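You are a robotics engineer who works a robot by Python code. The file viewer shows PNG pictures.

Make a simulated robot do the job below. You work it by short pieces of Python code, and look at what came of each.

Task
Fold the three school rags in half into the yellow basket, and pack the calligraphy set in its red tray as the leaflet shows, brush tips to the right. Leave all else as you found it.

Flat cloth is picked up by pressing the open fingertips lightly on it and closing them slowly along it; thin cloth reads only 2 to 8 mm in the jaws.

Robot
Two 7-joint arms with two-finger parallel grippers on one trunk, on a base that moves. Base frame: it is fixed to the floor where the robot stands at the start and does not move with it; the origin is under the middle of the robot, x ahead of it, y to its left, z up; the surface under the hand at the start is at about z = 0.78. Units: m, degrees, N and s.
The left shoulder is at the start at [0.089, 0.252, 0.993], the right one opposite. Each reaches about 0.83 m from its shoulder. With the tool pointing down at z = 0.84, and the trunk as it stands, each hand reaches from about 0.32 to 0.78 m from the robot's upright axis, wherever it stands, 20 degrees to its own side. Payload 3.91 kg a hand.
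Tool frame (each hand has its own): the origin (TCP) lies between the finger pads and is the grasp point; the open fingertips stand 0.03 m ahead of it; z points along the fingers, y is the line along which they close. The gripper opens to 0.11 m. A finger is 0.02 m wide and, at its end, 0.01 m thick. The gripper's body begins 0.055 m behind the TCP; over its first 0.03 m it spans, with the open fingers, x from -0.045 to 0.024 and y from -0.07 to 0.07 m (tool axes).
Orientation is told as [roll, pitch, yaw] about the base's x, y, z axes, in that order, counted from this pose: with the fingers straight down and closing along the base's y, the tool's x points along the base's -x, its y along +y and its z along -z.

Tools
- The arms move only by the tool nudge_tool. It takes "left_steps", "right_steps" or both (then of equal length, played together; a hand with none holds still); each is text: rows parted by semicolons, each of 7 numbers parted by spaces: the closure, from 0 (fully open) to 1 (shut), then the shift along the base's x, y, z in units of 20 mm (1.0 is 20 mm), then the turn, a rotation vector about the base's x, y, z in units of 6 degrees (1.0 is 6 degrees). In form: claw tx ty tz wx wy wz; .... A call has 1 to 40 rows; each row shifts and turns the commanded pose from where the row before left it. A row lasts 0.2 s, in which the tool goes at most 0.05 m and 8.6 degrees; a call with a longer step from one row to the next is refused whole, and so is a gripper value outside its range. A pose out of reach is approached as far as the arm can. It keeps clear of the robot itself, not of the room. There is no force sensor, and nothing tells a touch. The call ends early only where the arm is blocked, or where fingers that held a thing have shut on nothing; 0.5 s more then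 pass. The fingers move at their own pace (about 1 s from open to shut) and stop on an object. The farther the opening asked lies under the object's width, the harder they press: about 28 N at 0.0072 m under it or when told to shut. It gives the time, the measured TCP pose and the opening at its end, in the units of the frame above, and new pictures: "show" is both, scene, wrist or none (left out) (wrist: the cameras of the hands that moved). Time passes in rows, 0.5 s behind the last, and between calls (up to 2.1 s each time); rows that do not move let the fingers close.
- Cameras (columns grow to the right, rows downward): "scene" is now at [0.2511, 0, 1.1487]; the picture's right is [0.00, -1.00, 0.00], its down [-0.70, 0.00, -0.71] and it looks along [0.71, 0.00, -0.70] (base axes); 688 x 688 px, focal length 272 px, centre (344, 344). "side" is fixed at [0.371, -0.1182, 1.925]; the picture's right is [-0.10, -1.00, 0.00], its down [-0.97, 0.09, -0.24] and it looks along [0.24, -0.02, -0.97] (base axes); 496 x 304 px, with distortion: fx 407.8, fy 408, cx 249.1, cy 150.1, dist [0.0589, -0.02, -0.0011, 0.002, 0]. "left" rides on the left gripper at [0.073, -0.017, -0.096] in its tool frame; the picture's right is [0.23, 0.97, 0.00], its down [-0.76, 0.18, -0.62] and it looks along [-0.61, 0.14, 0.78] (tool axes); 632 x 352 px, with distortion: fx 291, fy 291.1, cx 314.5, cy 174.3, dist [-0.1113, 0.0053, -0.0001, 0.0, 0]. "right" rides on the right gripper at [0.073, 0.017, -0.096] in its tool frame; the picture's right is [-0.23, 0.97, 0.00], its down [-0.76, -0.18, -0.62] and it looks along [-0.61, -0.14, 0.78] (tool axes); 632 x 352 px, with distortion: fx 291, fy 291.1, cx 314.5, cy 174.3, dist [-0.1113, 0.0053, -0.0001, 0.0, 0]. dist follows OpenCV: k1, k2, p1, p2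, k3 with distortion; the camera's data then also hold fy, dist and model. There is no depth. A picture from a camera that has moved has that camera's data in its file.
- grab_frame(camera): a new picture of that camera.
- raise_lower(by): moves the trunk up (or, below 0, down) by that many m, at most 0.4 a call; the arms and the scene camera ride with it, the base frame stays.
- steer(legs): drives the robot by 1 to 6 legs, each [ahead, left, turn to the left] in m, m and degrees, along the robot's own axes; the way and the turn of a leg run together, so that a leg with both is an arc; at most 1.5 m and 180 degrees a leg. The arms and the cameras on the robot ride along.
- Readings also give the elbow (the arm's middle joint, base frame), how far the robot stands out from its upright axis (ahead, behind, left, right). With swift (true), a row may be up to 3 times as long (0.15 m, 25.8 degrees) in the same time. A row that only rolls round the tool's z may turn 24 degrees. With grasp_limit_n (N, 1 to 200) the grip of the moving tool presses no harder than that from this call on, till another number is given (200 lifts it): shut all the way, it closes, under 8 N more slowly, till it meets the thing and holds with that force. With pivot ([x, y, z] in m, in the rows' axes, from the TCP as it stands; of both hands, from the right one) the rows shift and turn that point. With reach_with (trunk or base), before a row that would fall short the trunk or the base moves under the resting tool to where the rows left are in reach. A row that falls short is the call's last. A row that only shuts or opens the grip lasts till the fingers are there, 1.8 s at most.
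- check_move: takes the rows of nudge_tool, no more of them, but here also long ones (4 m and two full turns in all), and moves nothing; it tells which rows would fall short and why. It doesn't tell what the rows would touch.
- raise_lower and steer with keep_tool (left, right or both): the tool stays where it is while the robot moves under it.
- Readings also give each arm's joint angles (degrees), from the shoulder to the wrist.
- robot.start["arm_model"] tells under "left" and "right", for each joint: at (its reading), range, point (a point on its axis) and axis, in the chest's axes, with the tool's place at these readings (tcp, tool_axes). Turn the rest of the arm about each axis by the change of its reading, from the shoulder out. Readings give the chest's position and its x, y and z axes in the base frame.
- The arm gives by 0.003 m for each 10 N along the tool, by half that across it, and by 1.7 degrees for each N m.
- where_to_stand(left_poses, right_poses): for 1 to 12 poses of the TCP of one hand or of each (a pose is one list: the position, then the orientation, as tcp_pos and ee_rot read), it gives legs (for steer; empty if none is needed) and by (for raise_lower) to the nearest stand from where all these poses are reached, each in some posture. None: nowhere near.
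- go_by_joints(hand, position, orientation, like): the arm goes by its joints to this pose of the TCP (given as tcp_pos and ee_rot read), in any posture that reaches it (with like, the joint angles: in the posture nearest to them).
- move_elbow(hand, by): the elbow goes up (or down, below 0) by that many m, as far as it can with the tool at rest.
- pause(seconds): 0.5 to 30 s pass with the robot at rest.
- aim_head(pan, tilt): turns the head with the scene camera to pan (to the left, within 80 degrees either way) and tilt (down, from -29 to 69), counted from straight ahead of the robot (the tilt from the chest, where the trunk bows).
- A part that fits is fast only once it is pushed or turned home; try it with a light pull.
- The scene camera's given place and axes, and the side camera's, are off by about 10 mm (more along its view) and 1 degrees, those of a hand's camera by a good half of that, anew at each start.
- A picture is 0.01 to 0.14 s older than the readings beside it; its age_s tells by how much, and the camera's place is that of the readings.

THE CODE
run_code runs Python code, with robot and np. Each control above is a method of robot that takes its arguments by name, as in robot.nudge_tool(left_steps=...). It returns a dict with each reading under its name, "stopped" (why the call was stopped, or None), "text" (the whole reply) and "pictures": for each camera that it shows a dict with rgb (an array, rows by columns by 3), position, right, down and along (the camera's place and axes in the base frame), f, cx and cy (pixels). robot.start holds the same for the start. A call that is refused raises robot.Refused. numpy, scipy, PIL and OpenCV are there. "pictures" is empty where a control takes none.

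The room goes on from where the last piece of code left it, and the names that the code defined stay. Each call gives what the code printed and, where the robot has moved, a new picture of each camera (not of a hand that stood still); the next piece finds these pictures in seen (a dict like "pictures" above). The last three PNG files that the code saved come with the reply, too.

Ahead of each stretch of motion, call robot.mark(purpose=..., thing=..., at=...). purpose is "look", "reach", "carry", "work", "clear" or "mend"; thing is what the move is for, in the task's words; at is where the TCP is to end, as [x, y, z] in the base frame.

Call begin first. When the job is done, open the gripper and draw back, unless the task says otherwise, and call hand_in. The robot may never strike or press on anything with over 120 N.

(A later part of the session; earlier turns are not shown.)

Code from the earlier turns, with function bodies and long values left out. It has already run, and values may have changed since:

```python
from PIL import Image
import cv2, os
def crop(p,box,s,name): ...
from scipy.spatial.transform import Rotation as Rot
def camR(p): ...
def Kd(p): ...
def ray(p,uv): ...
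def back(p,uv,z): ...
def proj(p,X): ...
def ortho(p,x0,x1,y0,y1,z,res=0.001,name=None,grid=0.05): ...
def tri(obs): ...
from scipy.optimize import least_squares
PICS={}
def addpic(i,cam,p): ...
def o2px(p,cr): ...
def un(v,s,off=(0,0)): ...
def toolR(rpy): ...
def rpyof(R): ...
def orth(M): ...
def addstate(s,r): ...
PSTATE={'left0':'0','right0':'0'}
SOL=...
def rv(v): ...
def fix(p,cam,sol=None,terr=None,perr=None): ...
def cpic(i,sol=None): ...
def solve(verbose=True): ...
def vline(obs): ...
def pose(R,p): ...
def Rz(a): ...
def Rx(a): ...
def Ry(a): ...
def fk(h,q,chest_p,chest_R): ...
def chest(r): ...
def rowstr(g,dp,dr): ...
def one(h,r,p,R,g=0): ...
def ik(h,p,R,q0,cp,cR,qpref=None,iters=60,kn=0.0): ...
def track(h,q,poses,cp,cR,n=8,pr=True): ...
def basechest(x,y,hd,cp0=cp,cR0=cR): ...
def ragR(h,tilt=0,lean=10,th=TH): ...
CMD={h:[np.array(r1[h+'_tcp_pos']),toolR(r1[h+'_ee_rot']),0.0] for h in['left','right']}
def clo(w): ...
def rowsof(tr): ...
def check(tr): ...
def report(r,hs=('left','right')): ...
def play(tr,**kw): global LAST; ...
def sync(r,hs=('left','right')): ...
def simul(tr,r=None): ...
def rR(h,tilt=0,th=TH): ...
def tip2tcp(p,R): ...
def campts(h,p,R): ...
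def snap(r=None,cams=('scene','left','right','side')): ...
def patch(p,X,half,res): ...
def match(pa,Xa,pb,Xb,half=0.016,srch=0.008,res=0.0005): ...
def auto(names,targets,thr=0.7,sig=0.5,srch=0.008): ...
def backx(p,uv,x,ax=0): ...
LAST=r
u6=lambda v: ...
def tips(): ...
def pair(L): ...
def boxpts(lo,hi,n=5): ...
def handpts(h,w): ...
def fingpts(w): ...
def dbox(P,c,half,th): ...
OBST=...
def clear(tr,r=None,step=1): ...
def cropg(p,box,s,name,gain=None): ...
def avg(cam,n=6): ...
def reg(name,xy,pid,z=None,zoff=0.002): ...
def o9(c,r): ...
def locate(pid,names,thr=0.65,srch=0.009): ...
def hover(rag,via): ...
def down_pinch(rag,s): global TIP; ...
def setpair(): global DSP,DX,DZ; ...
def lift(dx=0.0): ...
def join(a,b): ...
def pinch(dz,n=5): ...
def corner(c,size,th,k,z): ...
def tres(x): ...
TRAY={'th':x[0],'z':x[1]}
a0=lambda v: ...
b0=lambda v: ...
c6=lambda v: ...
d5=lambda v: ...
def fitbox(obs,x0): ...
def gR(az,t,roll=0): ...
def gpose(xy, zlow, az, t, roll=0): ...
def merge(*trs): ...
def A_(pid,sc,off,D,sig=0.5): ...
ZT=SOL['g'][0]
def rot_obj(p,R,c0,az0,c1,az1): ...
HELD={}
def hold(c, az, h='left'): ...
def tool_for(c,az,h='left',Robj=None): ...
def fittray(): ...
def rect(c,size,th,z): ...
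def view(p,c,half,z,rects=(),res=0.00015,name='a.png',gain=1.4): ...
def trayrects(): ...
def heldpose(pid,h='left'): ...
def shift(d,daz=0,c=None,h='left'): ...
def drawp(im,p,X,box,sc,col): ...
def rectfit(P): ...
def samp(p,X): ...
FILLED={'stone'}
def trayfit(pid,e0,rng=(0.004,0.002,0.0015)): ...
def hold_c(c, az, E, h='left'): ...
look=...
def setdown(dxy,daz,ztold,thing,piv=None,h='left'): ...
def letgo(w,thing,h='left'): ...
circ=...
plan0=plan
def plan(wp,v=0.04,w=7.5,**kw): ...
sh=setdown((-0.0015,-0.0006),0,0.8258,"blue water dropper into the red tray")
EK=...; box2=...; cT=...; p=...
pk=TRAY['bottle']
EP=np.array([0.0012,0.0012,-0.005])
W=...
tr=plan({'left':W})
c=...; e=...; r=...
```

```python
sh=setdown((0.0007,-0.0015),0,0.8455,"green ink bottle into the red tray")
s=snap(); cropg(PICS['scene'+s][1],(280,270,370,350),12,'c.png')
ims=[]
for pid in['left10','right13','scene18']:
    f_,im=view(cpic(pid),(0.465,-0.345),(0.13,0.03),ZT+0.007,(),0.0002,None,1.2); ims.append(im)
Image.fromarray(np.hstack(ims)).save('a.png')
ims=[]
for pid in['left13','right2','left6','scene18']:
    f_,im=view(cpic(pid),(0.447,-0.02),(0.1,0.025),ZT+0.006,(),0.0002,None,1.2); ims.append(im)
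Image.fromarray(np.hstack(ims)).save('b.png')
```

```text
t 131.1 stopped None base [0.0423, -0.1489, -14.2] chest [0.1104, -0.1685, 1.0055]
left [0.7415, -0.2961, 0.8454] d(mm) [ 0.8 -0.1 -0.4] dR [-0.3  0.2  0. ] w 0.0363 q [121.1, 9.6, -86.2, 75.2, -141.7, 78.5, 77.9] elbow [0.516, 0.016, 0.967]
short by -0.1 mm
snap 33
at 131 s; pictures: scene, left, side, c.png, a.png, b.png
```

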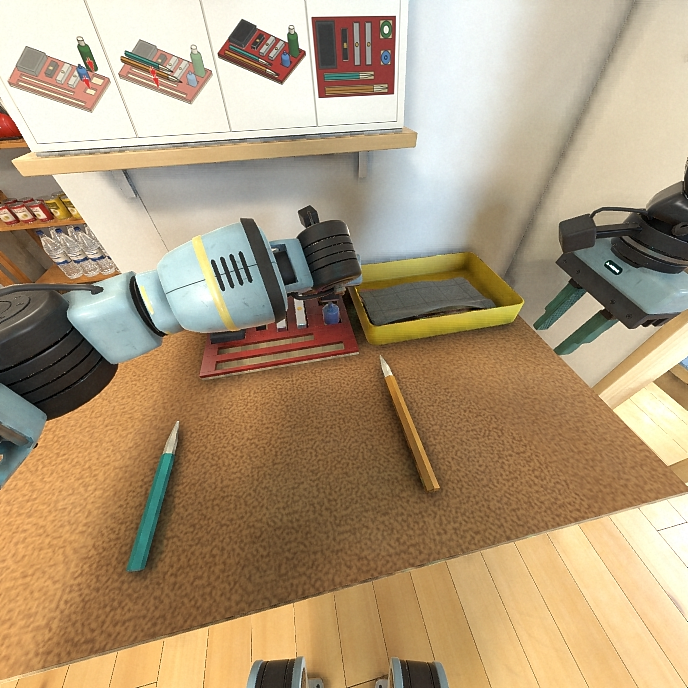

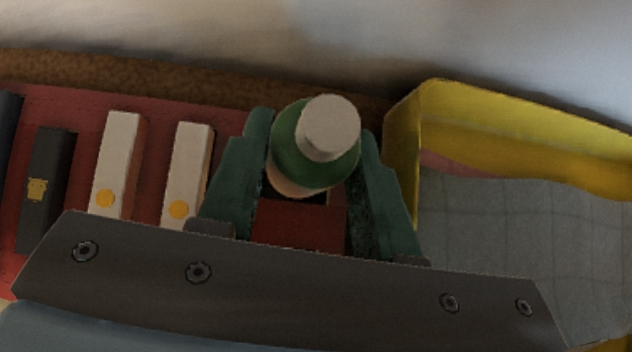

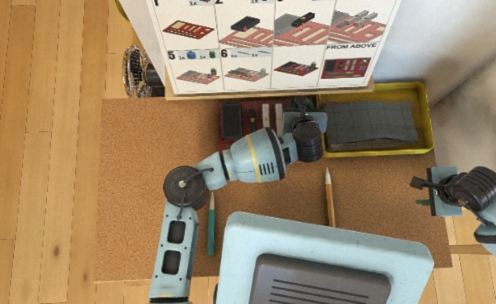

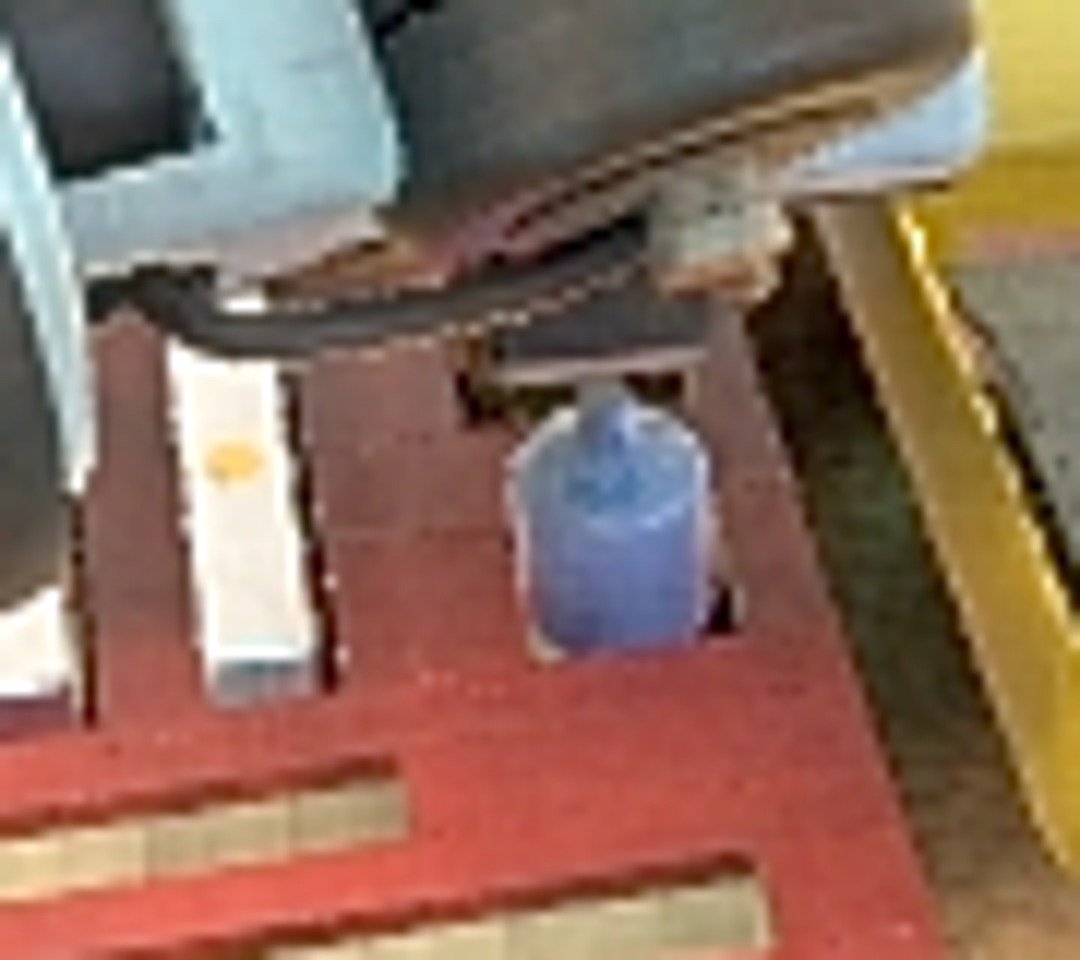

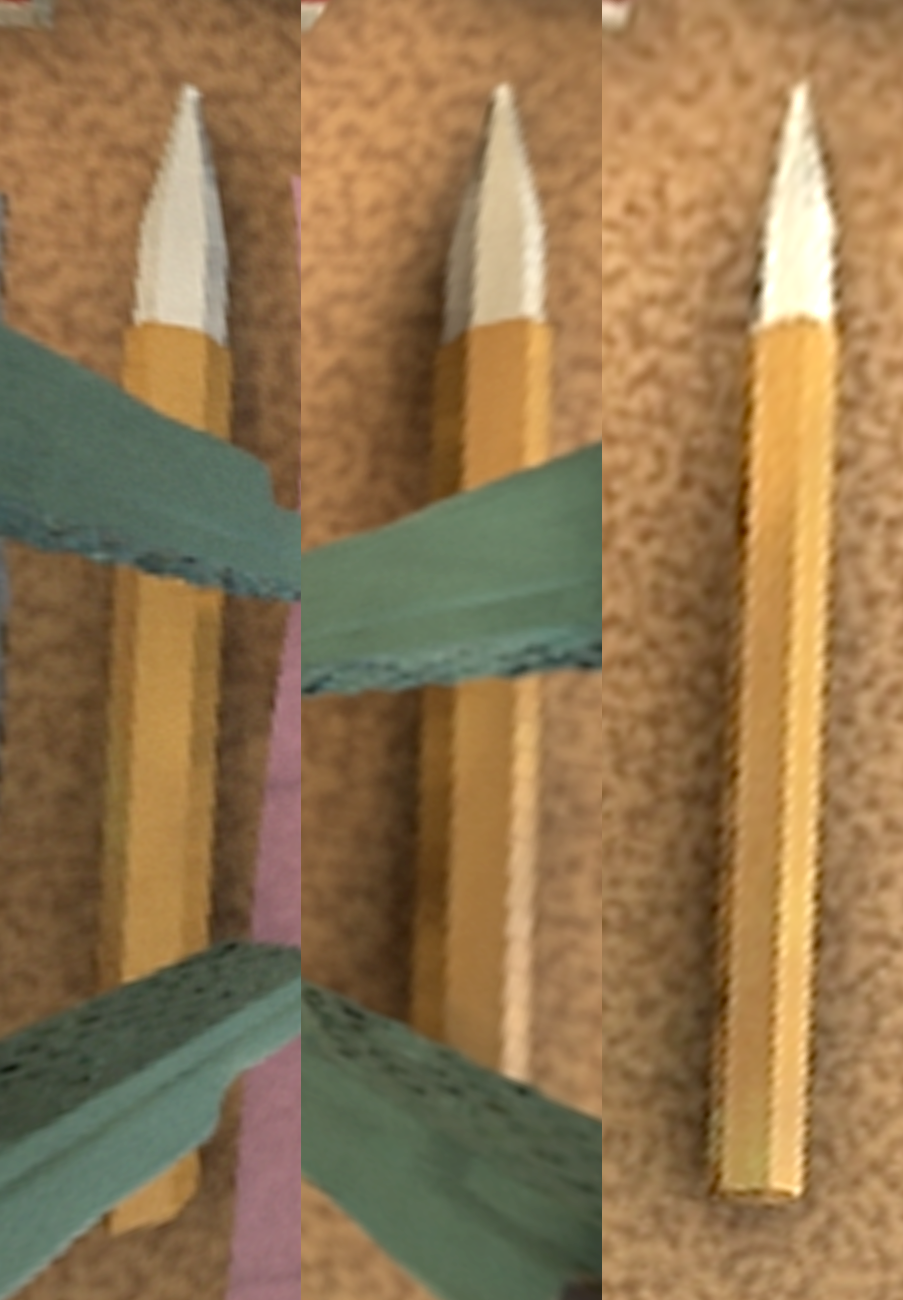

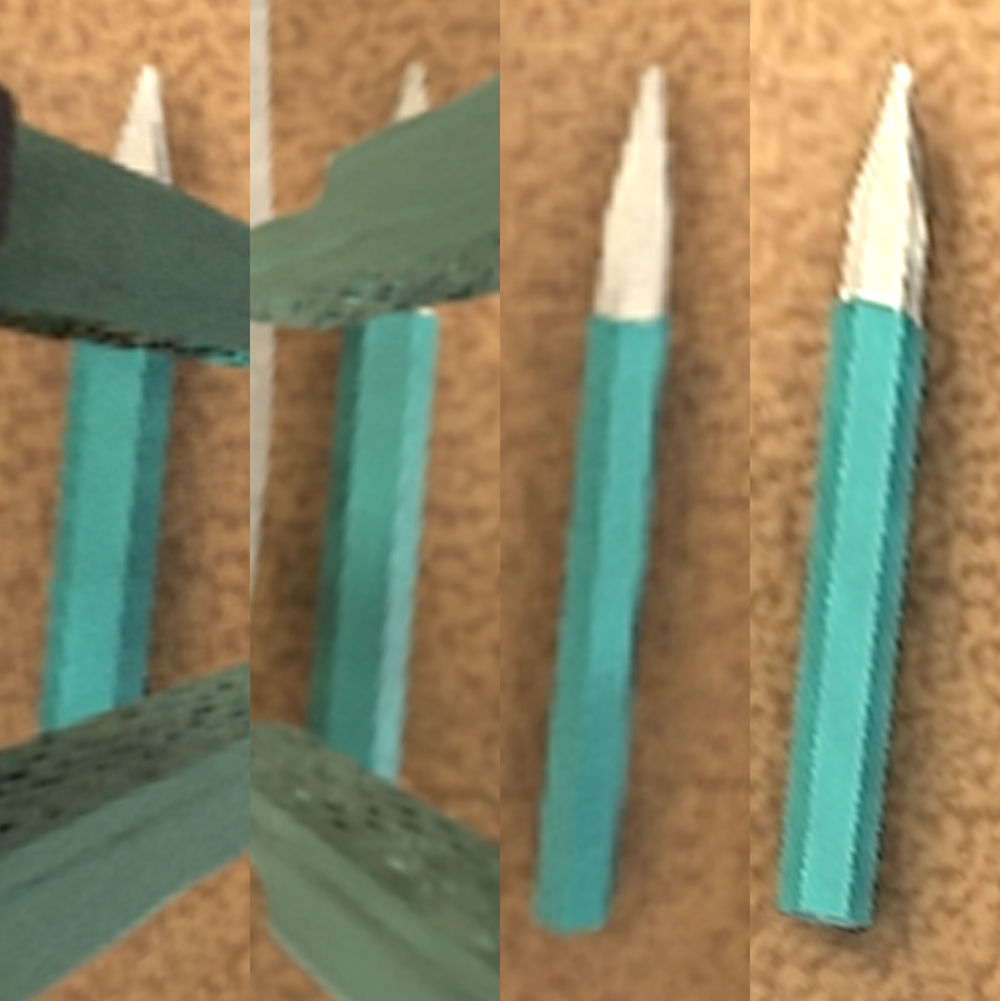

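```python
letgo(0.05,"green ink bottle"); FILLED.add('bottle')
OBST['bottle']=((0.7533,-0.2949,0.814),(0.018,0.018,0.033),0); OBST['cap']=((0.7533,-0.2949,0.857),(0.01,0.01,0.011),0)
cBr=np.array([0.4665,-0.3500]); azBr=-2.1; gxy=cBr+0.008*Rz(azBr)[:2,0]
EK=np.array([0.0,0.001,-0.0035]); pG,RG=gpose(gxy,ZT+0.0015+0.0033,azBr,22); pG=pG-EK
p0,R0_,g0=CMD['left']
tr=plan({'left':[(p0+[-0.022,0.002,0.02],R0_,g0,0.5),(p0+[-0.06,0.003,0.036],gR(-6,46),g0,0.8),((0.57,-0.325,0.88),gR(-4,33),clo(0.04),1),(pG+[0.004,0,0.035],RG,clo(0.034),0.8)]}); clear(tr); c=check(tr); print(c,pG)
if c.startswith('every'):
    robot.mark(purpose="reach",thing="brown brush",at=list(map(float,pG)))
    r=play(tr); s=snap(); SOL['tool'][(s,'left')]=np.r_[EK,0,0,0]
    f,_=view(cpic('left'+s),cBr,(0.12,0.05),ZT+0.0075,[(rect(cBr,(0.221,0.0165),azBr,0),(255,255,0))],0.0002,'a.png',1.1)
    cropg(PICS['scene'+s][1],(190,255,370,390),7,'b.png')
```

```text
t 131.7 stopped None base [0.0423, -0.1489, -14.2] chest [0.1103, -0.1684, 1.0055]
left [0.7415, -0.2961, 0.8455] d(mm) [ 0.8 -0.1 -0.3] dR [-0.3  0.2  0. ] w 0.0504 q [121.1, 9.6, -86.1, 75.1, -141.7, 78.5, 77.9] elbow [0.516, 0.016, 0.967]
left 11 rows, ik err 0.000 qmin [ 118.   -5.  -86.   76. -142.   79.   78.] qmax [ 124.   11.  -77.   96. -119.  111.  104.] elbow [ 0.49 -0.06  0.95] {'rimL/hand': (28, 0), 'rimL/fing': (12, 0), 'tray/fing': (34, 0), 'pw2/fing': (30, 0), 'dropper/hand': (27, 0), 'dropper/fing': (27, 2), 'bottle/fing': (3, 0), 'cap/fing': (12, 1), 'shelf/hand': (24, 2), 'rimN/fing': (25, 5)}
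every row is in reach [ 0.4669 -0.351   0.8145]
t 134.4 stopped None base [0.0423, -0.1489, -14.2] chest [0.1103, -0.1684, 1.0053]
left [0.4711, -0.3506, 0.8489] d(mm) [ 0.2  0.4 -0.6] dR [-0.2 -0.2 -0.1] w 0.0342 q [128.6, -3.0, -87.0, 96.6, -108.1, 100.3, 109.4] elbow [0.496, -0.055, 1.01]
snap 34
at 134 s; pictures: scene, left, side, a.png, b.png
```

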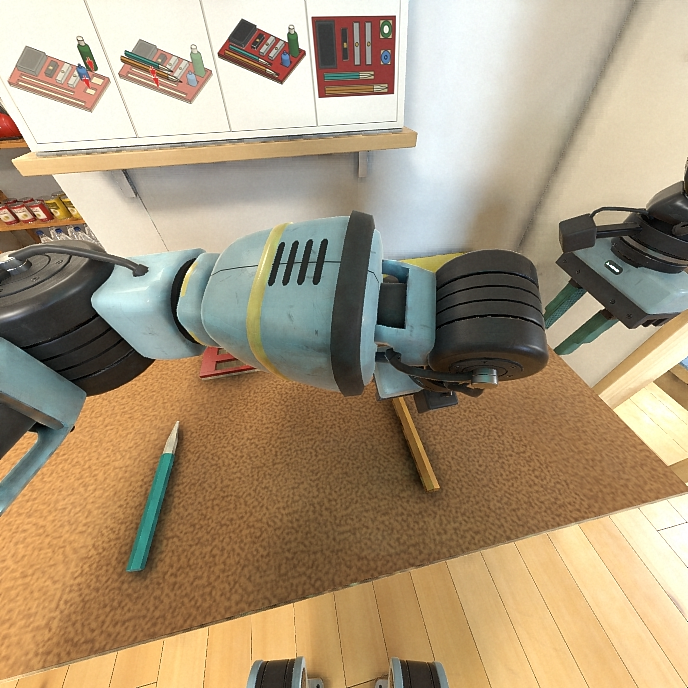

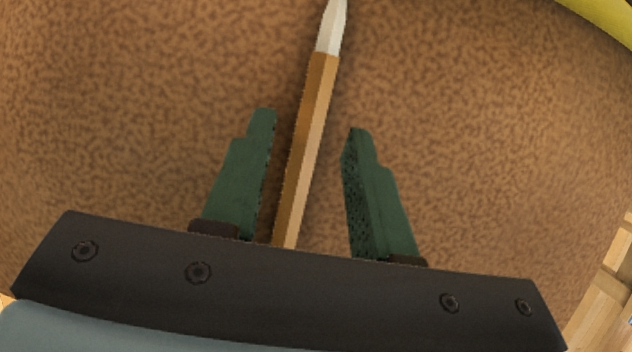

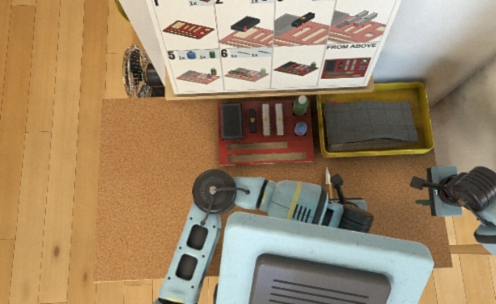

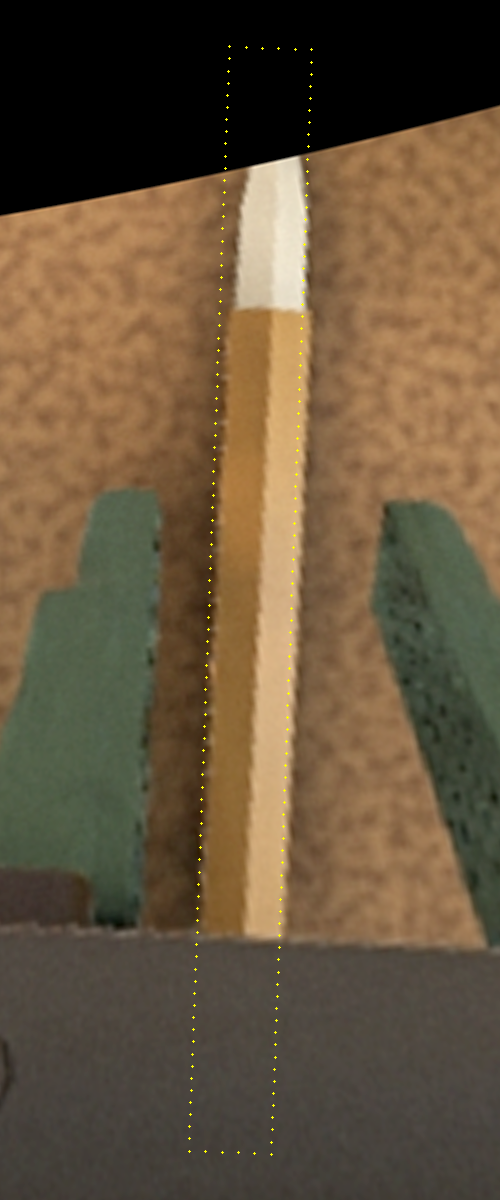

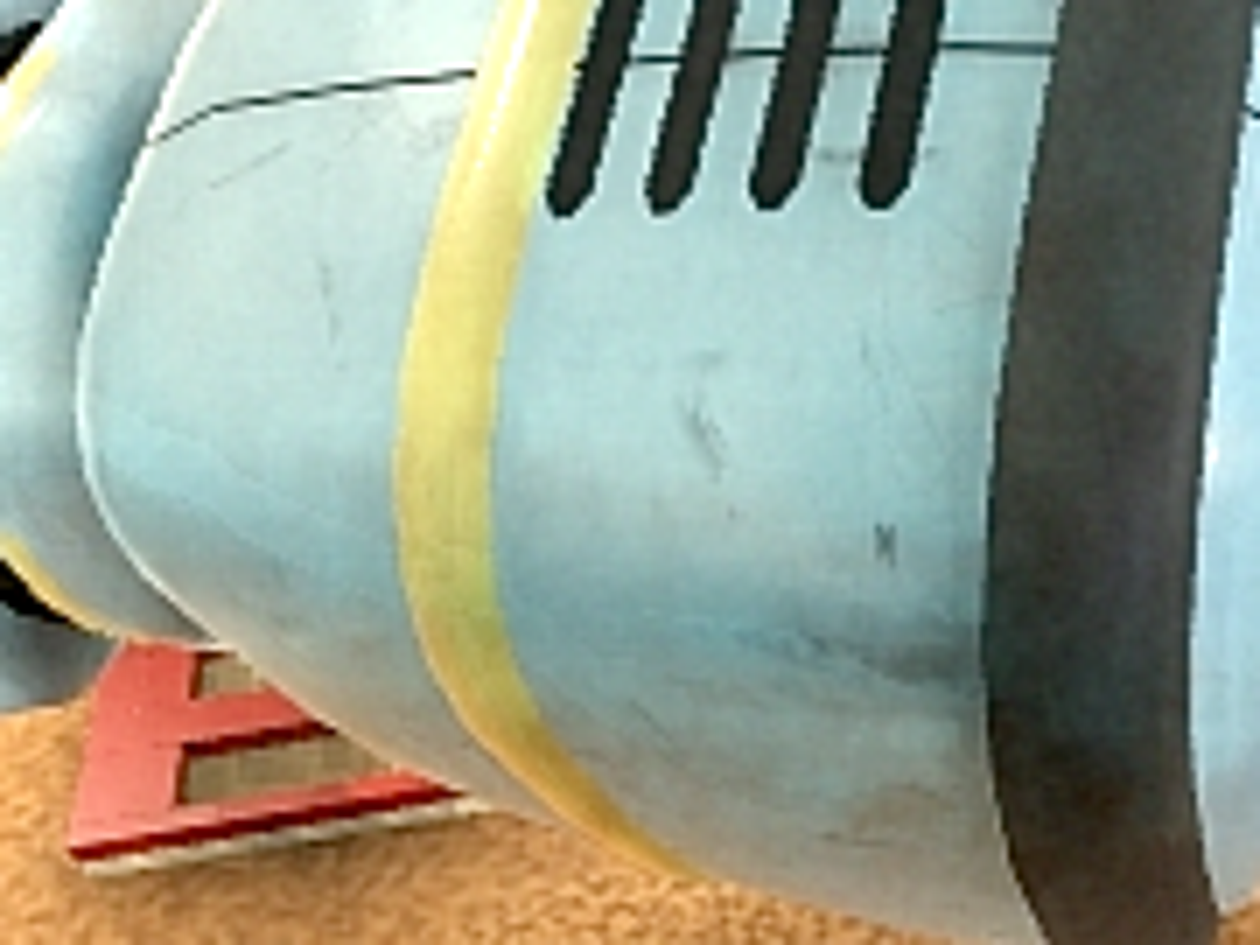

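```python
def corkfit(pid,ref,e0,pts,thr=0.5):
    cam,p=PICS[pid]; pa=cpic(ref); e=np.array(e0,float)
    for it,sr in enumerate((0.007,0.003)):
        pb=fix(p,cam,terr=e); XS=[];U=[]
        for xy in pts:
            X=np.r_[xy,ZT]; Y,sc=match(pa,X,pb,X,half=0.011,srch=sr)
            if sc>thr: XS.append(X); U.append(proj(pb,Y))
        if len(XS)<4: print('few',len(XS)); return e
        f=lambda x: np.r_[((proj(fix(p,cam,terr=x),XS)-np.array(U))/0.6).ravel(),(x-np.r_[e0[:3],0,0,0])/np.array([.004]*3+[np.radians(.3)]*3)]
        r=least_squares(f,e,x_scale=0.01,loss='cauchy',f_scale=1.5); e=r.x
    print(pid,len(XS),'pts median %.2f'%(np.median(np.abs(r.fun[:-6]))*0.6),np.round(e[:3]*1000,1),np.round(np.degrees(e[3:]),2))
    SOL['tool'][(PSTATE[pid],cam)]=e; return e
grid=[(x,y) for x in np.arange(0.40,0.57,0.02) for y in np.arange(-0.52,-0.17,0.02) if abs(y+0.35)>0.025]
E=corkfit('left34','scene18',np.r_[EK,0,0,0],grid)
f,_=view(cpic('left34'),cBr+[0.02,0],(0.08,0.03),ZT+0.009,[(rect(cBr,(0.2193,0.016),azBr,0),(255,255,0))],0.00013,'a.png',1.1)
```

```text
left34 96 pts median 0.07 [ 2.3  1.4 -2.4] [0.84 0.05 0.08]
at 134 s; pictures: a.png
```

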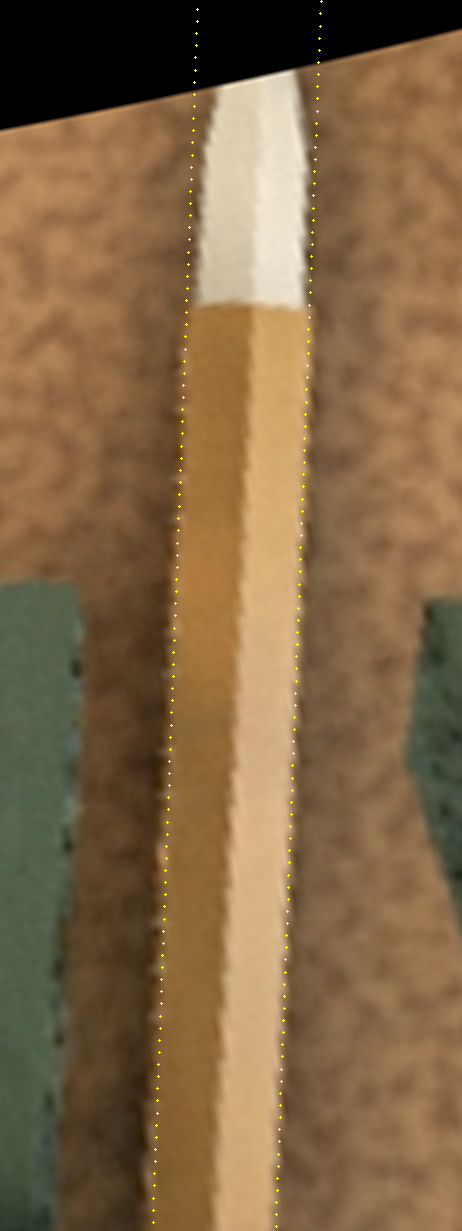

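```python
pG,RG=gpose(gxy,ZT+0.003+0.0034,azBr,22); pG=pG-E[:3]+[0,0,0.0005]
tr=plan({'left':[(pG+[0,0,0.012],RG,clo(0.032),0.5),(pG,RG,clo(0.032),0.3)]}); clear(tr)
robot.mark(purpose="reach",thing="brown brush",at=list(map(float,pG)))
r=play(tr)
r=play({'left':[(CMD['left'][0],CMD['left'][1],1.0)]},grasp_limit_n=14)
hold_c(np.r_[cBr,ZT],azBr,E)
pk=TRAY['brown']; azP=TRAY['th']-90; EP=np.array([-0.001,0.001,-0.0025])
W=[tool_for(np.r_[cBr+[0,0.004],ZT+0.028]-EP,azBr)+(1,0.6),tool_for(np.array([0.52,-0.25,ZT+0.045])-EP,-45)+(1,1),tool_for(np.array([pk[0]-0.012,pk[1],ZT+0.036])-EP,azP+3)+(1,1),tool_for(np.array([pk[0],pk[1],ZT+0.021])-EP,azP)+(1,0.45)]
tr=plan({'left':W}); clear(tr); c=check(tr); print(c)
def heldclear(tr,L,h='left'):
    o,Ro=HELD[h]; m={}
    for i,(p,R,g) in enumerate(tr[h]):
        P=p+R@o+(np.linspace(-L/2,L/2,23)[:,None]*np.array([1,0,0])+[0,0,0.009])@(R@Ro).T
        for on,ob in OBST.items():
            d=dbox(P,*ob).min()-0.009
            if d<m.get(on,(0.04,))[0]: m[on]=(round(d,3),i)
    print('held thing',m)
heldclear(tr,0.22)
if c.startswith('every') and 0.012<r['left_grip_width']<0.021:
    robot.mark(purpose="carry",thing="brown brush into the red tray",at=list(map(float,W[-1][0]-[0,0,0.012])))
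    r=play(tr); s=snap()
    crop(PICS['left'+s][1],(0,0,632,270),2.4,'c.png')
```

```text
left 4 rows, ik err 0.000 qmin [ 126.   -4.  -90.   97. -111.   98.  110.] qmax [ 128.   -3.  -87.   97. -108.  100.  111.] elbow [ 0.5  -0.06  0.99] {'table/fing': (8, 3)}
t 135.5 stopped None base [0.0423, -0.1489, -14.2] chest [0.1104, -0.1684, 1.0053]
left [0.4647, -0.3515, 0.8143] d(mm) [ 0.1 -0.  -1.2] dR [-0.1  0.1 -0. ] w 0.0312 q [125.5, -3.4, -90.0, 97.3, -111.0, 98.3, 111.2] elbow [0.4951, -0.0569, 0.99]
t 136.5 stopped None base [0.0423, -0.1489, -14.2] chest [0.1104, -0.1684, 1.0053]
left [0.4646, -0.3516, 0.8143] d(mm) [ 0.  -0.1 -1.2] dR [-0.1  0.1 -0. ] w 0.0171 q [125.5, -3.4, -90.0, 97.3, -111.0, 98.3, 111.2] elbow [0.4951, -0.0569, 0.99]
left 16 rows, ik err 0.000 qmin [ 121.   -3.  -89.   96. -110.   76.  -19.] qmax [129.  37. -80. 115. -86. 100. 111.] elbow [0.51 0.17 0.97] {'table/fing': (15, 0), 'tray/fing': (16, 15), 'shelf/wrist': (27, 15)}
every row is in reach
held thing {'rimN': (np.float64(0.003), 5), 'rimL': (np.float64(0.001), 5), 'table': (np.float64(0.011), 0), 'tray': (np.float64(0.011), 15)}
t 140.1 stopped None base [0.0422, -0.1489, -14.2] chest [0.1103, -0.1685, 1.0059]
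left [0.6202, -0.1869, 0.8337] d(mm) [ 0.7  0.4 -1.7] dR [-0.1  0.1  0.3] w 0.0168 q [120.9, 35.9, -80.2, 95.5, -86.2, 76.3, -19.3] elbow [0.5061, 0.1681, 0.9738]
snap 35
at 140 s; pictures: scene, left, side, c.png
```

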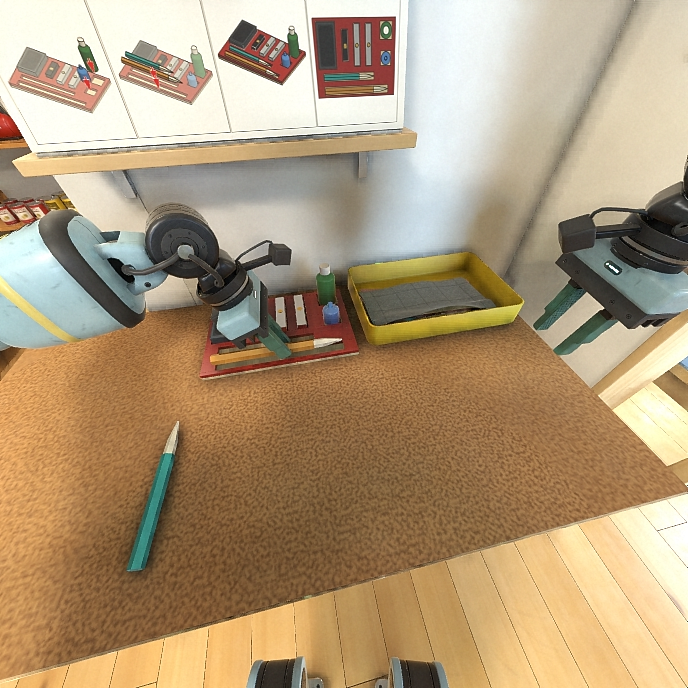

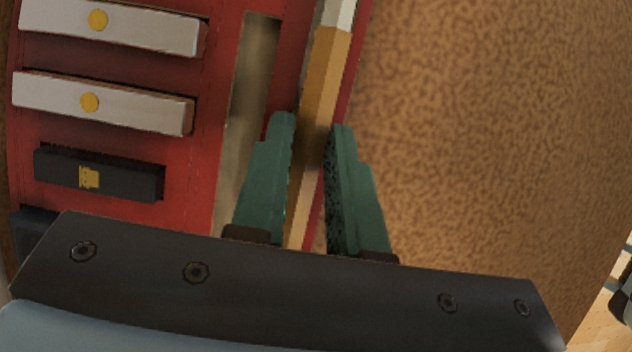

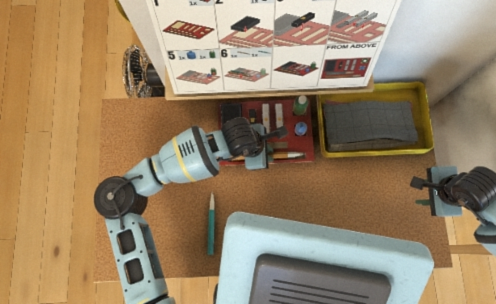

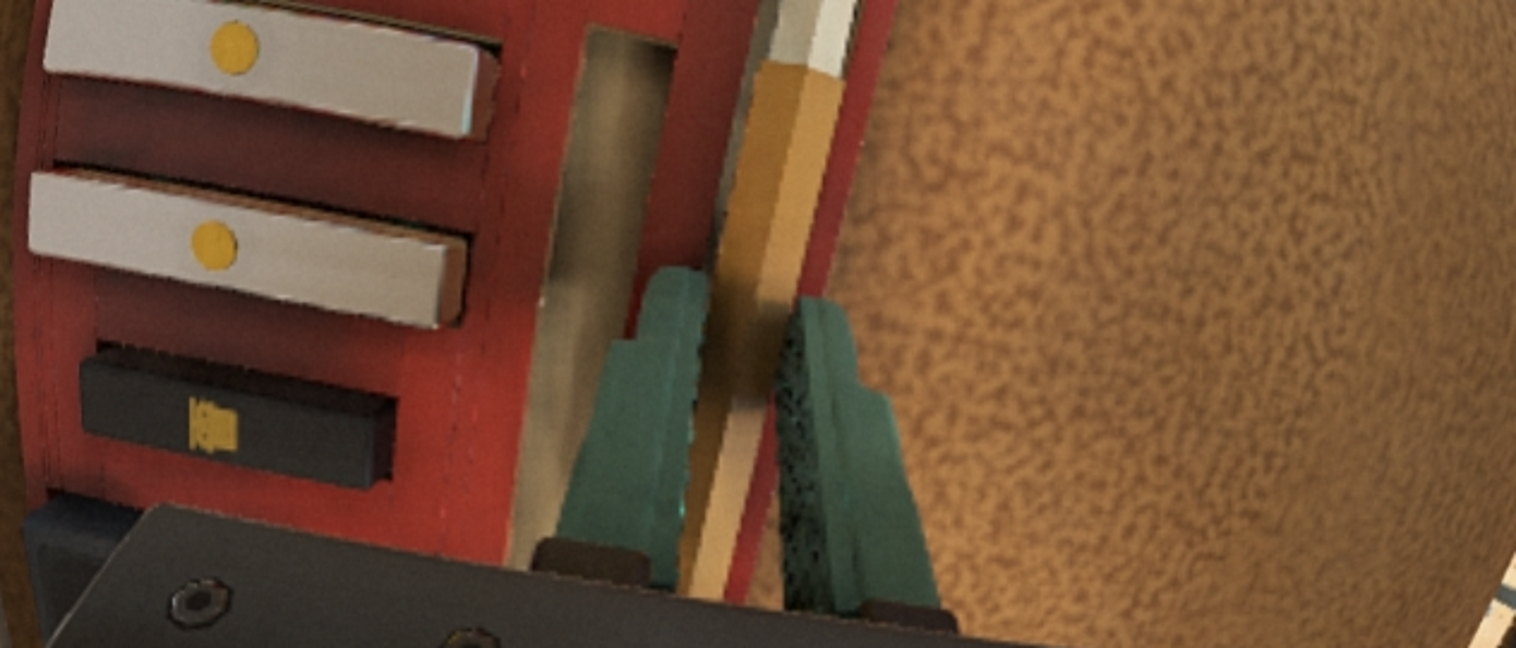

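```python
a=PICS['side18'][1]['rgb'].astype(float); b=PICS['side'+s][1]['rgb'].astype(float)
ga,gb=[cv2.cvtColor(x[75:165,322:440].astype(np.float32),cv2.COLOR_RGB2GRAY) for x in(a,b)]
print('basket shift px',cv2.phaseCorrelate(ga,gb))
grid=[(x,y) for x in np.arange(0.40,0.585,0.018) for y in np.arange(-0.30,-0.05,0.018)]
ec=corkfit('left'+s,'scene18',np.r_[EP,0,0,0],grid)
p=cpic('left'+s); c,az,M=heldpose('left'+s); print('held',c,az,Rot.from_matrix(M).as_euler('xyz',degrees=True),'slot',TRAY['brown'][:2],azP)
view(p,(0.68,-0.19),(0.1,0.09),TRAY['z'],trayrects(),0.00018,'a.png')
fer=c+Rz(az)@np.array([0.0597,0,0])
f,_=view(p,c,(0.03,0.085),c[2]+0.012,[(rect(c[:2],(0.2193,0.0162),az,0),(255,255,0)),(rect(TRAY['brown'][:2],TRAY['brown'][2:],TRAY['th'],0),(0,255,255)),(rect(fer[:2],(0.0001,0.03),az,0),(255,0,0))],0.00012,'b.png',1.3)
q=avg('scene',6); qs=fix(q,'scene',perr=SOL['pic']['scene16']); box=np.array((195,320,365,385)); crop(q,tuple(box),8,'c.png'); im=np.array(Image.open('c.png')).copy()
drawp(im,qs,rect(TRAY['brown'][:2],TRAY['brown'][2:],TRAY['th'],TRAY['z']),box,8,(0,255,255))
drawp(im,qs,np.array([c+Rz(az)@np.array([u,0,0.009]) for u in(-0.1097,0.0597,0.1097)]),box,8,(255,0,0))
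Image.fromarray(im).save('c.png')
```

```text
basket shift px ((0.03997423341275663, -0.025150445830206536), 0.9820740003939028)
left35 98 pts median 0.05 [-1.2  1.2 -2.5] [ 0.38 -0.04 -0.11]
held [ 0.6189 -0.1851  0.795 ] -92.24524806650739 [ -0.0702   0.2766 -92.2452] slot [ 0.6184 -0.1859] -92.42704631797208
at 140 s; pictures: a.png, b.png, c.png
```

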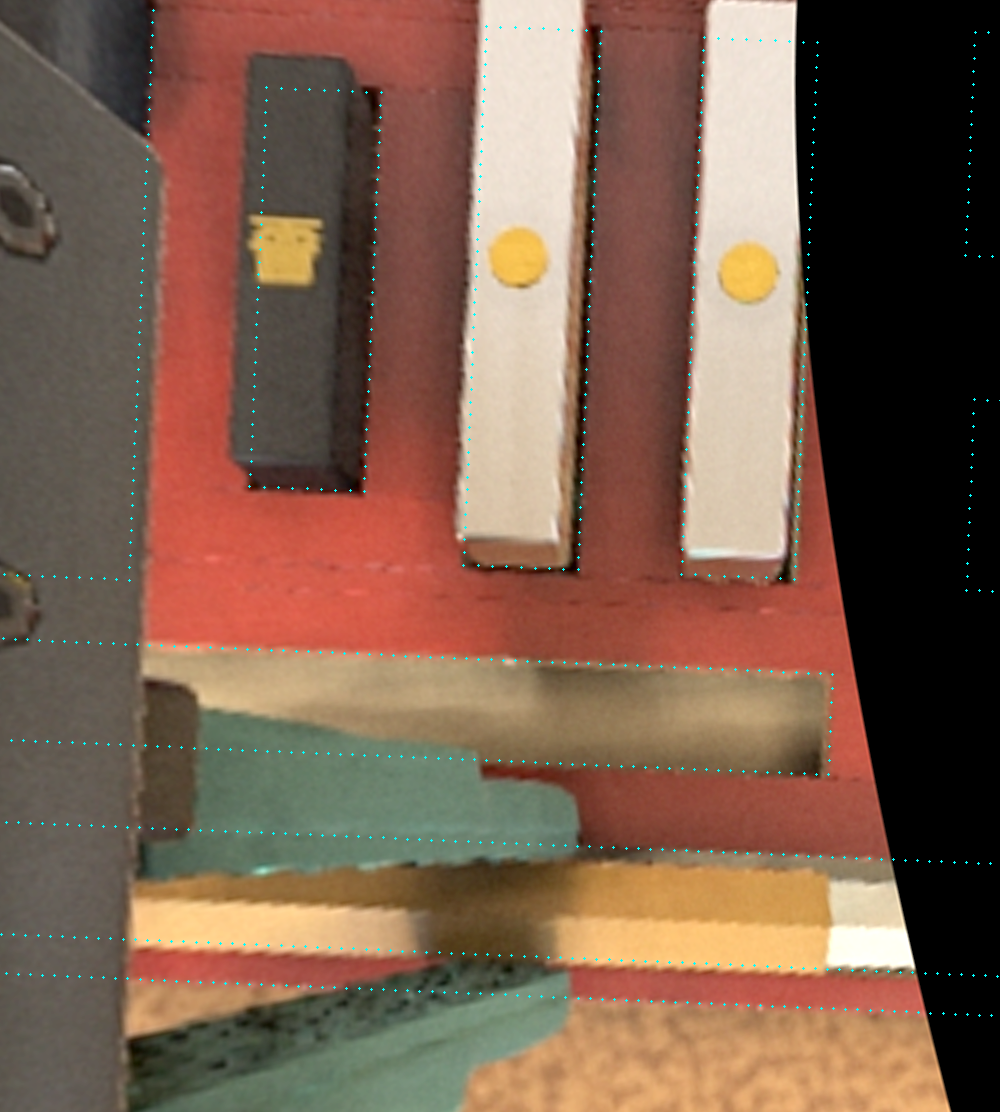

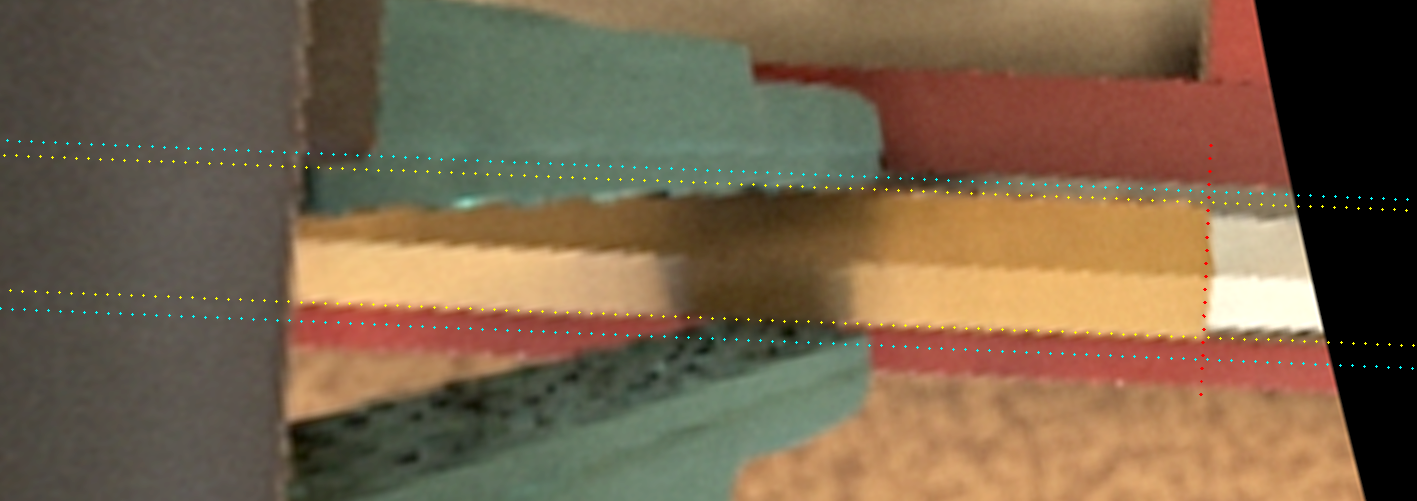

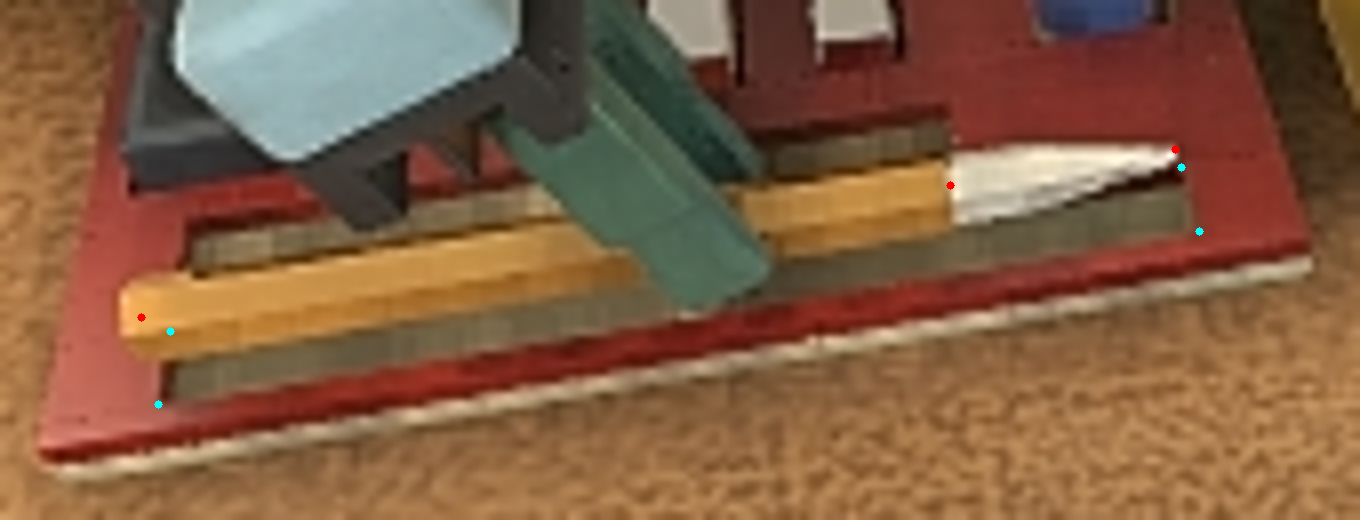

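```python
sh=setdown((-0.0002,-0.0018),-0.35,0.8246,"brown brush into the red tray",piv=c)
if sh<0.002:
    letgo(0.026,"brown brush"); FILLED.add('brown')
    s=snap()
    q=avg('scene',4); crop(q,tuple(box),8,'c.png')
OBST['brown']=((0.6184,-0.1859,0.791),(0.008,0.11,0.0093),-2.43)
cTe=np.array([0.4487,-0.0176]); azTe=-5.2
c,cr=chest(LAST)
for t_,roll in[(8,0),(12,0),(15,0)]:
    print(t_); track('left',LAST['left_joint angles'],[('via',)+gpose((0.53,-0.1),0.84,-50,t_+4),('teal',)+gpose((0.465,-0.019),0.785,azTe,t_),('via',)+gpose((0.55,-0.1),0.83,-50,t_),('P',)+gpose((0.653,-0.178),0.80,-92.4,t_)],c,cr)
for B in[(-0.03,-0.13,-14),(-0.01,-0.08,-14)]:
    c2,R2=basechest(*B); t_=25
    print(B); track('left',LAST['left_joint angles'],[('via',)+gpose((0.5,-0.1),0.84,-50,t_),('teal',)+gpose((0.45,-0.019),0.785,azTe,t_),('via',)+gpose((0.55,-0.1),0.83,-50,t_),('P',)+gpose((0.653,-0.163),0.80,-92.4,t_)],c2,R2)
```

```text
t 141.1 stopped None base [0.0423, -0.1489, -14.2] chest [0.1102, -0.1684, 1.006]
left [0.6197, -0.1887, 0.8256] d(mm) [ 0.4  0.4 -0.7] dR [-0.2  0.   0.2] w 0.0168 q [120.1, 35.6, -80.5, 95.3, -86.7, 75.7, -20.0] elbow [0.5069, 0.166, 0.969]
short by 1.0 mm
t 141.7 stopped None base [0.0423, -0.1489, -14.2] chest [0.1101, -0.1685, 1.006]
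left [0.6198, -0.1887, 0.8257] d(mm) [ 0.5  0.4 -0.6] dR [-0.1  0.5  0.1] w 0.0258 q [120.1, 35.5, -80.4, 94.9, -86.3, 75.9, -20.2] elbow [0.5069, 0.166, 0.969]
snap 36
8
left via [129.  49. -82. 125. -90.  88.  40.] err 0.000 elbow [0.48 0.24 1.01] wrist [ 0.5  -0.07  1.06]
left teal [125.  60. -87. 142. -96.  92.  90.] err 0.000 elbow [0.44 0.29 0.99] wrist [ 0.44 -0.02  1.  ]
left via [129.  46. -84. 118. -89.  90.  36.] err 0.000 elbow [0.48 0.22 1.01] wrist [ 0.53 -0.08  1.05]
left P [125.  28. -85.  83. -88.  88. -23.] err 0.000 elbow [0.52 0.12 0.99] wrist [ 0.65 -0.15  1.02]
12
left via [128.  51. -81. 128. -93.  86.  41.] err 0.000 elbow [0.47 0.25 1.01] wrist [ 0.49 -0.06  1.05]
left teal [ 122.   59.  -83.  141. -100.   94.   90.] err 0.015 elbow [0.44 0.29 0.98] wrist [ 0.44 -0.02  1.  ]
left via [125.  48. -79. 121. -92.  89.  37.] err 0.004 elbow [0.48 0.23 1.  ] wrist [ 0.52 -0.07  1.05]
left P [122.  30. -81.  85. -89.  86. -24.] err 0.000 elbow [0.51 0.14 0.98] wrist [ 0.65 -0.14  1.02]
15
left via [128.  53. -80. 130. -95.  83.  42.] err 0.000 elbow [0.47 0.26 1.01] wrist [ 0.49 -0.05  1.05]
left teal [ 117.   58.  -78.  142. -103.   97.   90.] err 0.023 elbow [0.45 0.28 0.97] wrist [ 0.44 -0.02  1.  ]
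left via [120.  49. -73. 123. -96.  91.  37.] err 0.013 elbow [0.48 0.24 0.98] wrist [ 0.52 -0.06  1.04]
left P [118.  31. -75.  86. -91.  87. -24.] err 0.000 elbow [0.51 0.14 0.96] wrist [ 0.66 -0.12  1.01]
(-0.03, -0.13, -14)
left via [ 126.   51.  -80.  125. -100.   78.   38.] err 0.000 elbow [0.4  0.27 1.  ] wrist [ 0.44 -0.03  1.04]
left teal [ 120.   56.  -84.  141. -116.   95.   92.] err 0.007 elbow [0.38 0.29 0.97] wrist [ 0.37 -0.01  0.99]
left via [ 124.   49.  -80.  115. -100.   76.   30.] err 0.000 elbow [0.41 0.26 0.99] wrist [ 0.49 -0.03  1.03]
left P [121.  29. -78.  68. -82.  78. -41.] err 0.000 elbow [0.45 0.15 0.97] wrist [ 0.66 -0.07  1.  ]
(-0.01, -0.08, -14)
left via [ 127.   42.  -81.  124. -102.   80.   46.] err 0.000 elbow [0.44 0.27 1.  ] wrist [ 0.44 -0.03  1.04]
left teal [ 122.   45.  -87.  141. -116.   98.  103.] err 0.000 elbow [0.44 0.29 0.98] wrist [ 0.36 -0.01  0.99]
left via [ 126.   42.  -83.  115. -102.   77.   38.] err 0.000 elbow [0.45 0.27 1.  ] wrist [ 0.49 -0.03  1.03]
left P [122.  24. -80.  69. -83.  76. -35.] err 0.000 elbow [0.47 0.17 0.97] wrist [ 0.66 -0.07  1.  ]
at 142 s; pictures: scene, left, side, c.png
```

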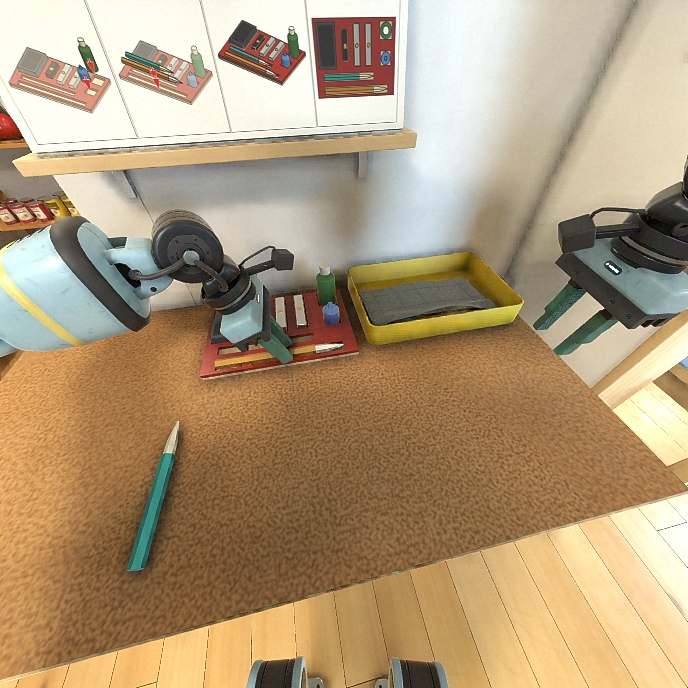

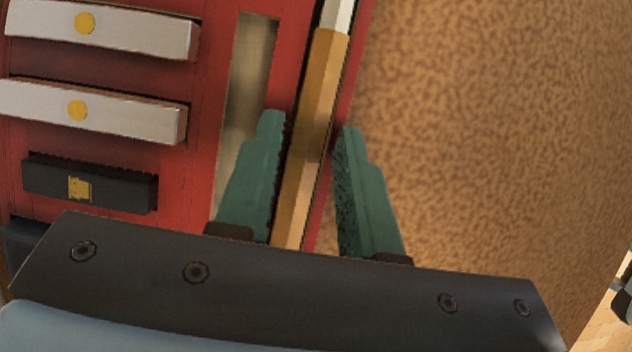

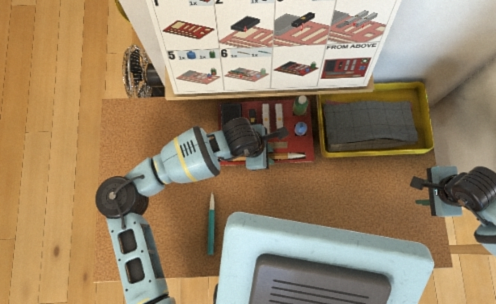

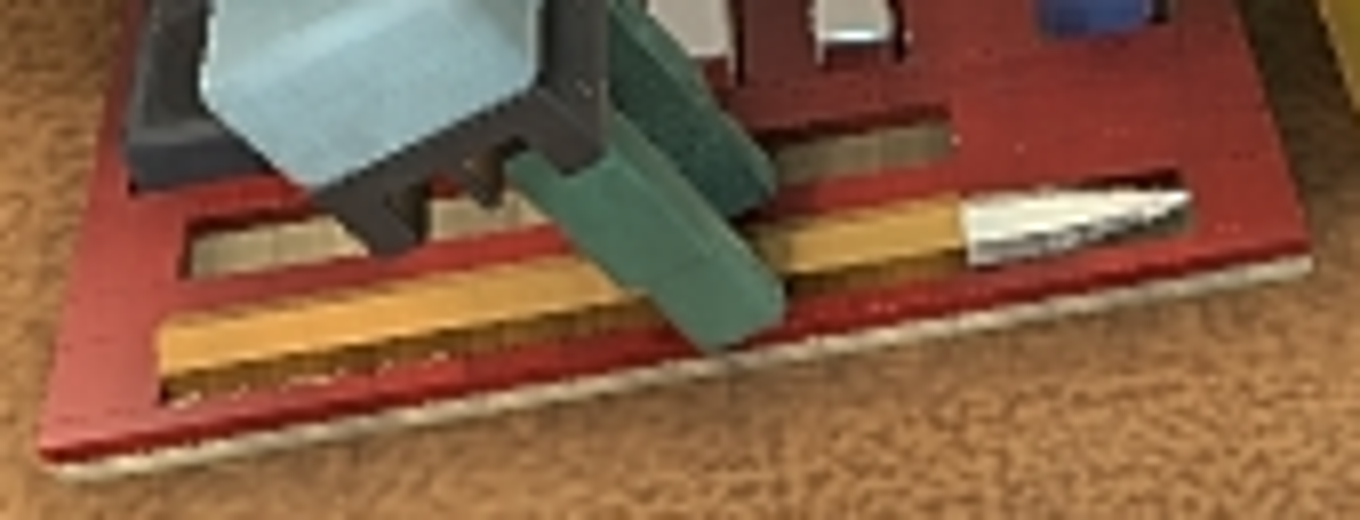

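```python
gxy=cTe+0.009*Rz(azTe)[:2,0]; TT=3
EK=np.array([-0.003,0.001,-0.002]); pG,RG=gpose(gxy,ZT+0.004+0.0033,azTe,TT); pG=pG-EK
p0,R0_,g0=CMD['left']
tr=plan({'left':[(p0+[-0.001,0.002,0.022],R0_,g0,0.6),((0.54,-0.09,0.865),gR(-48,10),clo(0.03),1),(pG+[0,0,0.03],RG,clo(0.032),0.9)]}); clear(tr); c=check(tr); print(c,pG)
if c.startswith('every'):
    robot.mark(purpose="reach",thing="teal brush",at=list(map(float,pG)))
    r=play(tr); s=snap()
    grid=[(x,y) for x in np.arange(0.34,0.53,0.018) for y in np.arange(-0.2,0.15,0.018) if abs(y+0.018)>0.024]
    E=corkfit('left'+s,'scene18',np.r_[EK,0,0,0],grid)
    f,_=view(cpic('left'+s),cTe,(0.1,0.03),ZT+0.0083,[(rect(cTe,(0.1696,0.0143),azTe,0),(255,255,0))],0.00016,'a.png',1.1)
```

```text
left 16 rows, ik err 0.000 qmin [121.  35. -85.  95. -90.  76. -20.] qmax [130.  60. -80. 139. -85.  94.  88.] elbow [0.44 0.29 1.01] {'shelf/wrist': (21, 1), 'table/fing': (26, 0), 'tray/fing': (14, 0), 'pw1/fing': (37, 0), 'brown/fing': (4, 0)}
every row is in reach [ 0.4631 -0.0196  0.8147]
t 145.4 stopped None base [0.0423, -0.1489, -14.2] chest [0.1102, -0.1684, 1.0059]
left [0.4635, -0.0194, 0.8437] d(mm) [ 0.4  0.2 -1. ] dR [-0.5 -0.2  0.2] w 0.0318 q [129.6, 60.1, -85.1, 138.7, -86.1, 93.3, 87.9] elbow [0.4391, 0.29, 1.0093]
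snap 37
left37 124 pts median 0.09 [-1.6  1.5 -2.8] [ 0.69  0.54 -0.11]
at 145 s; pictures: scene, left, side, a.png
```

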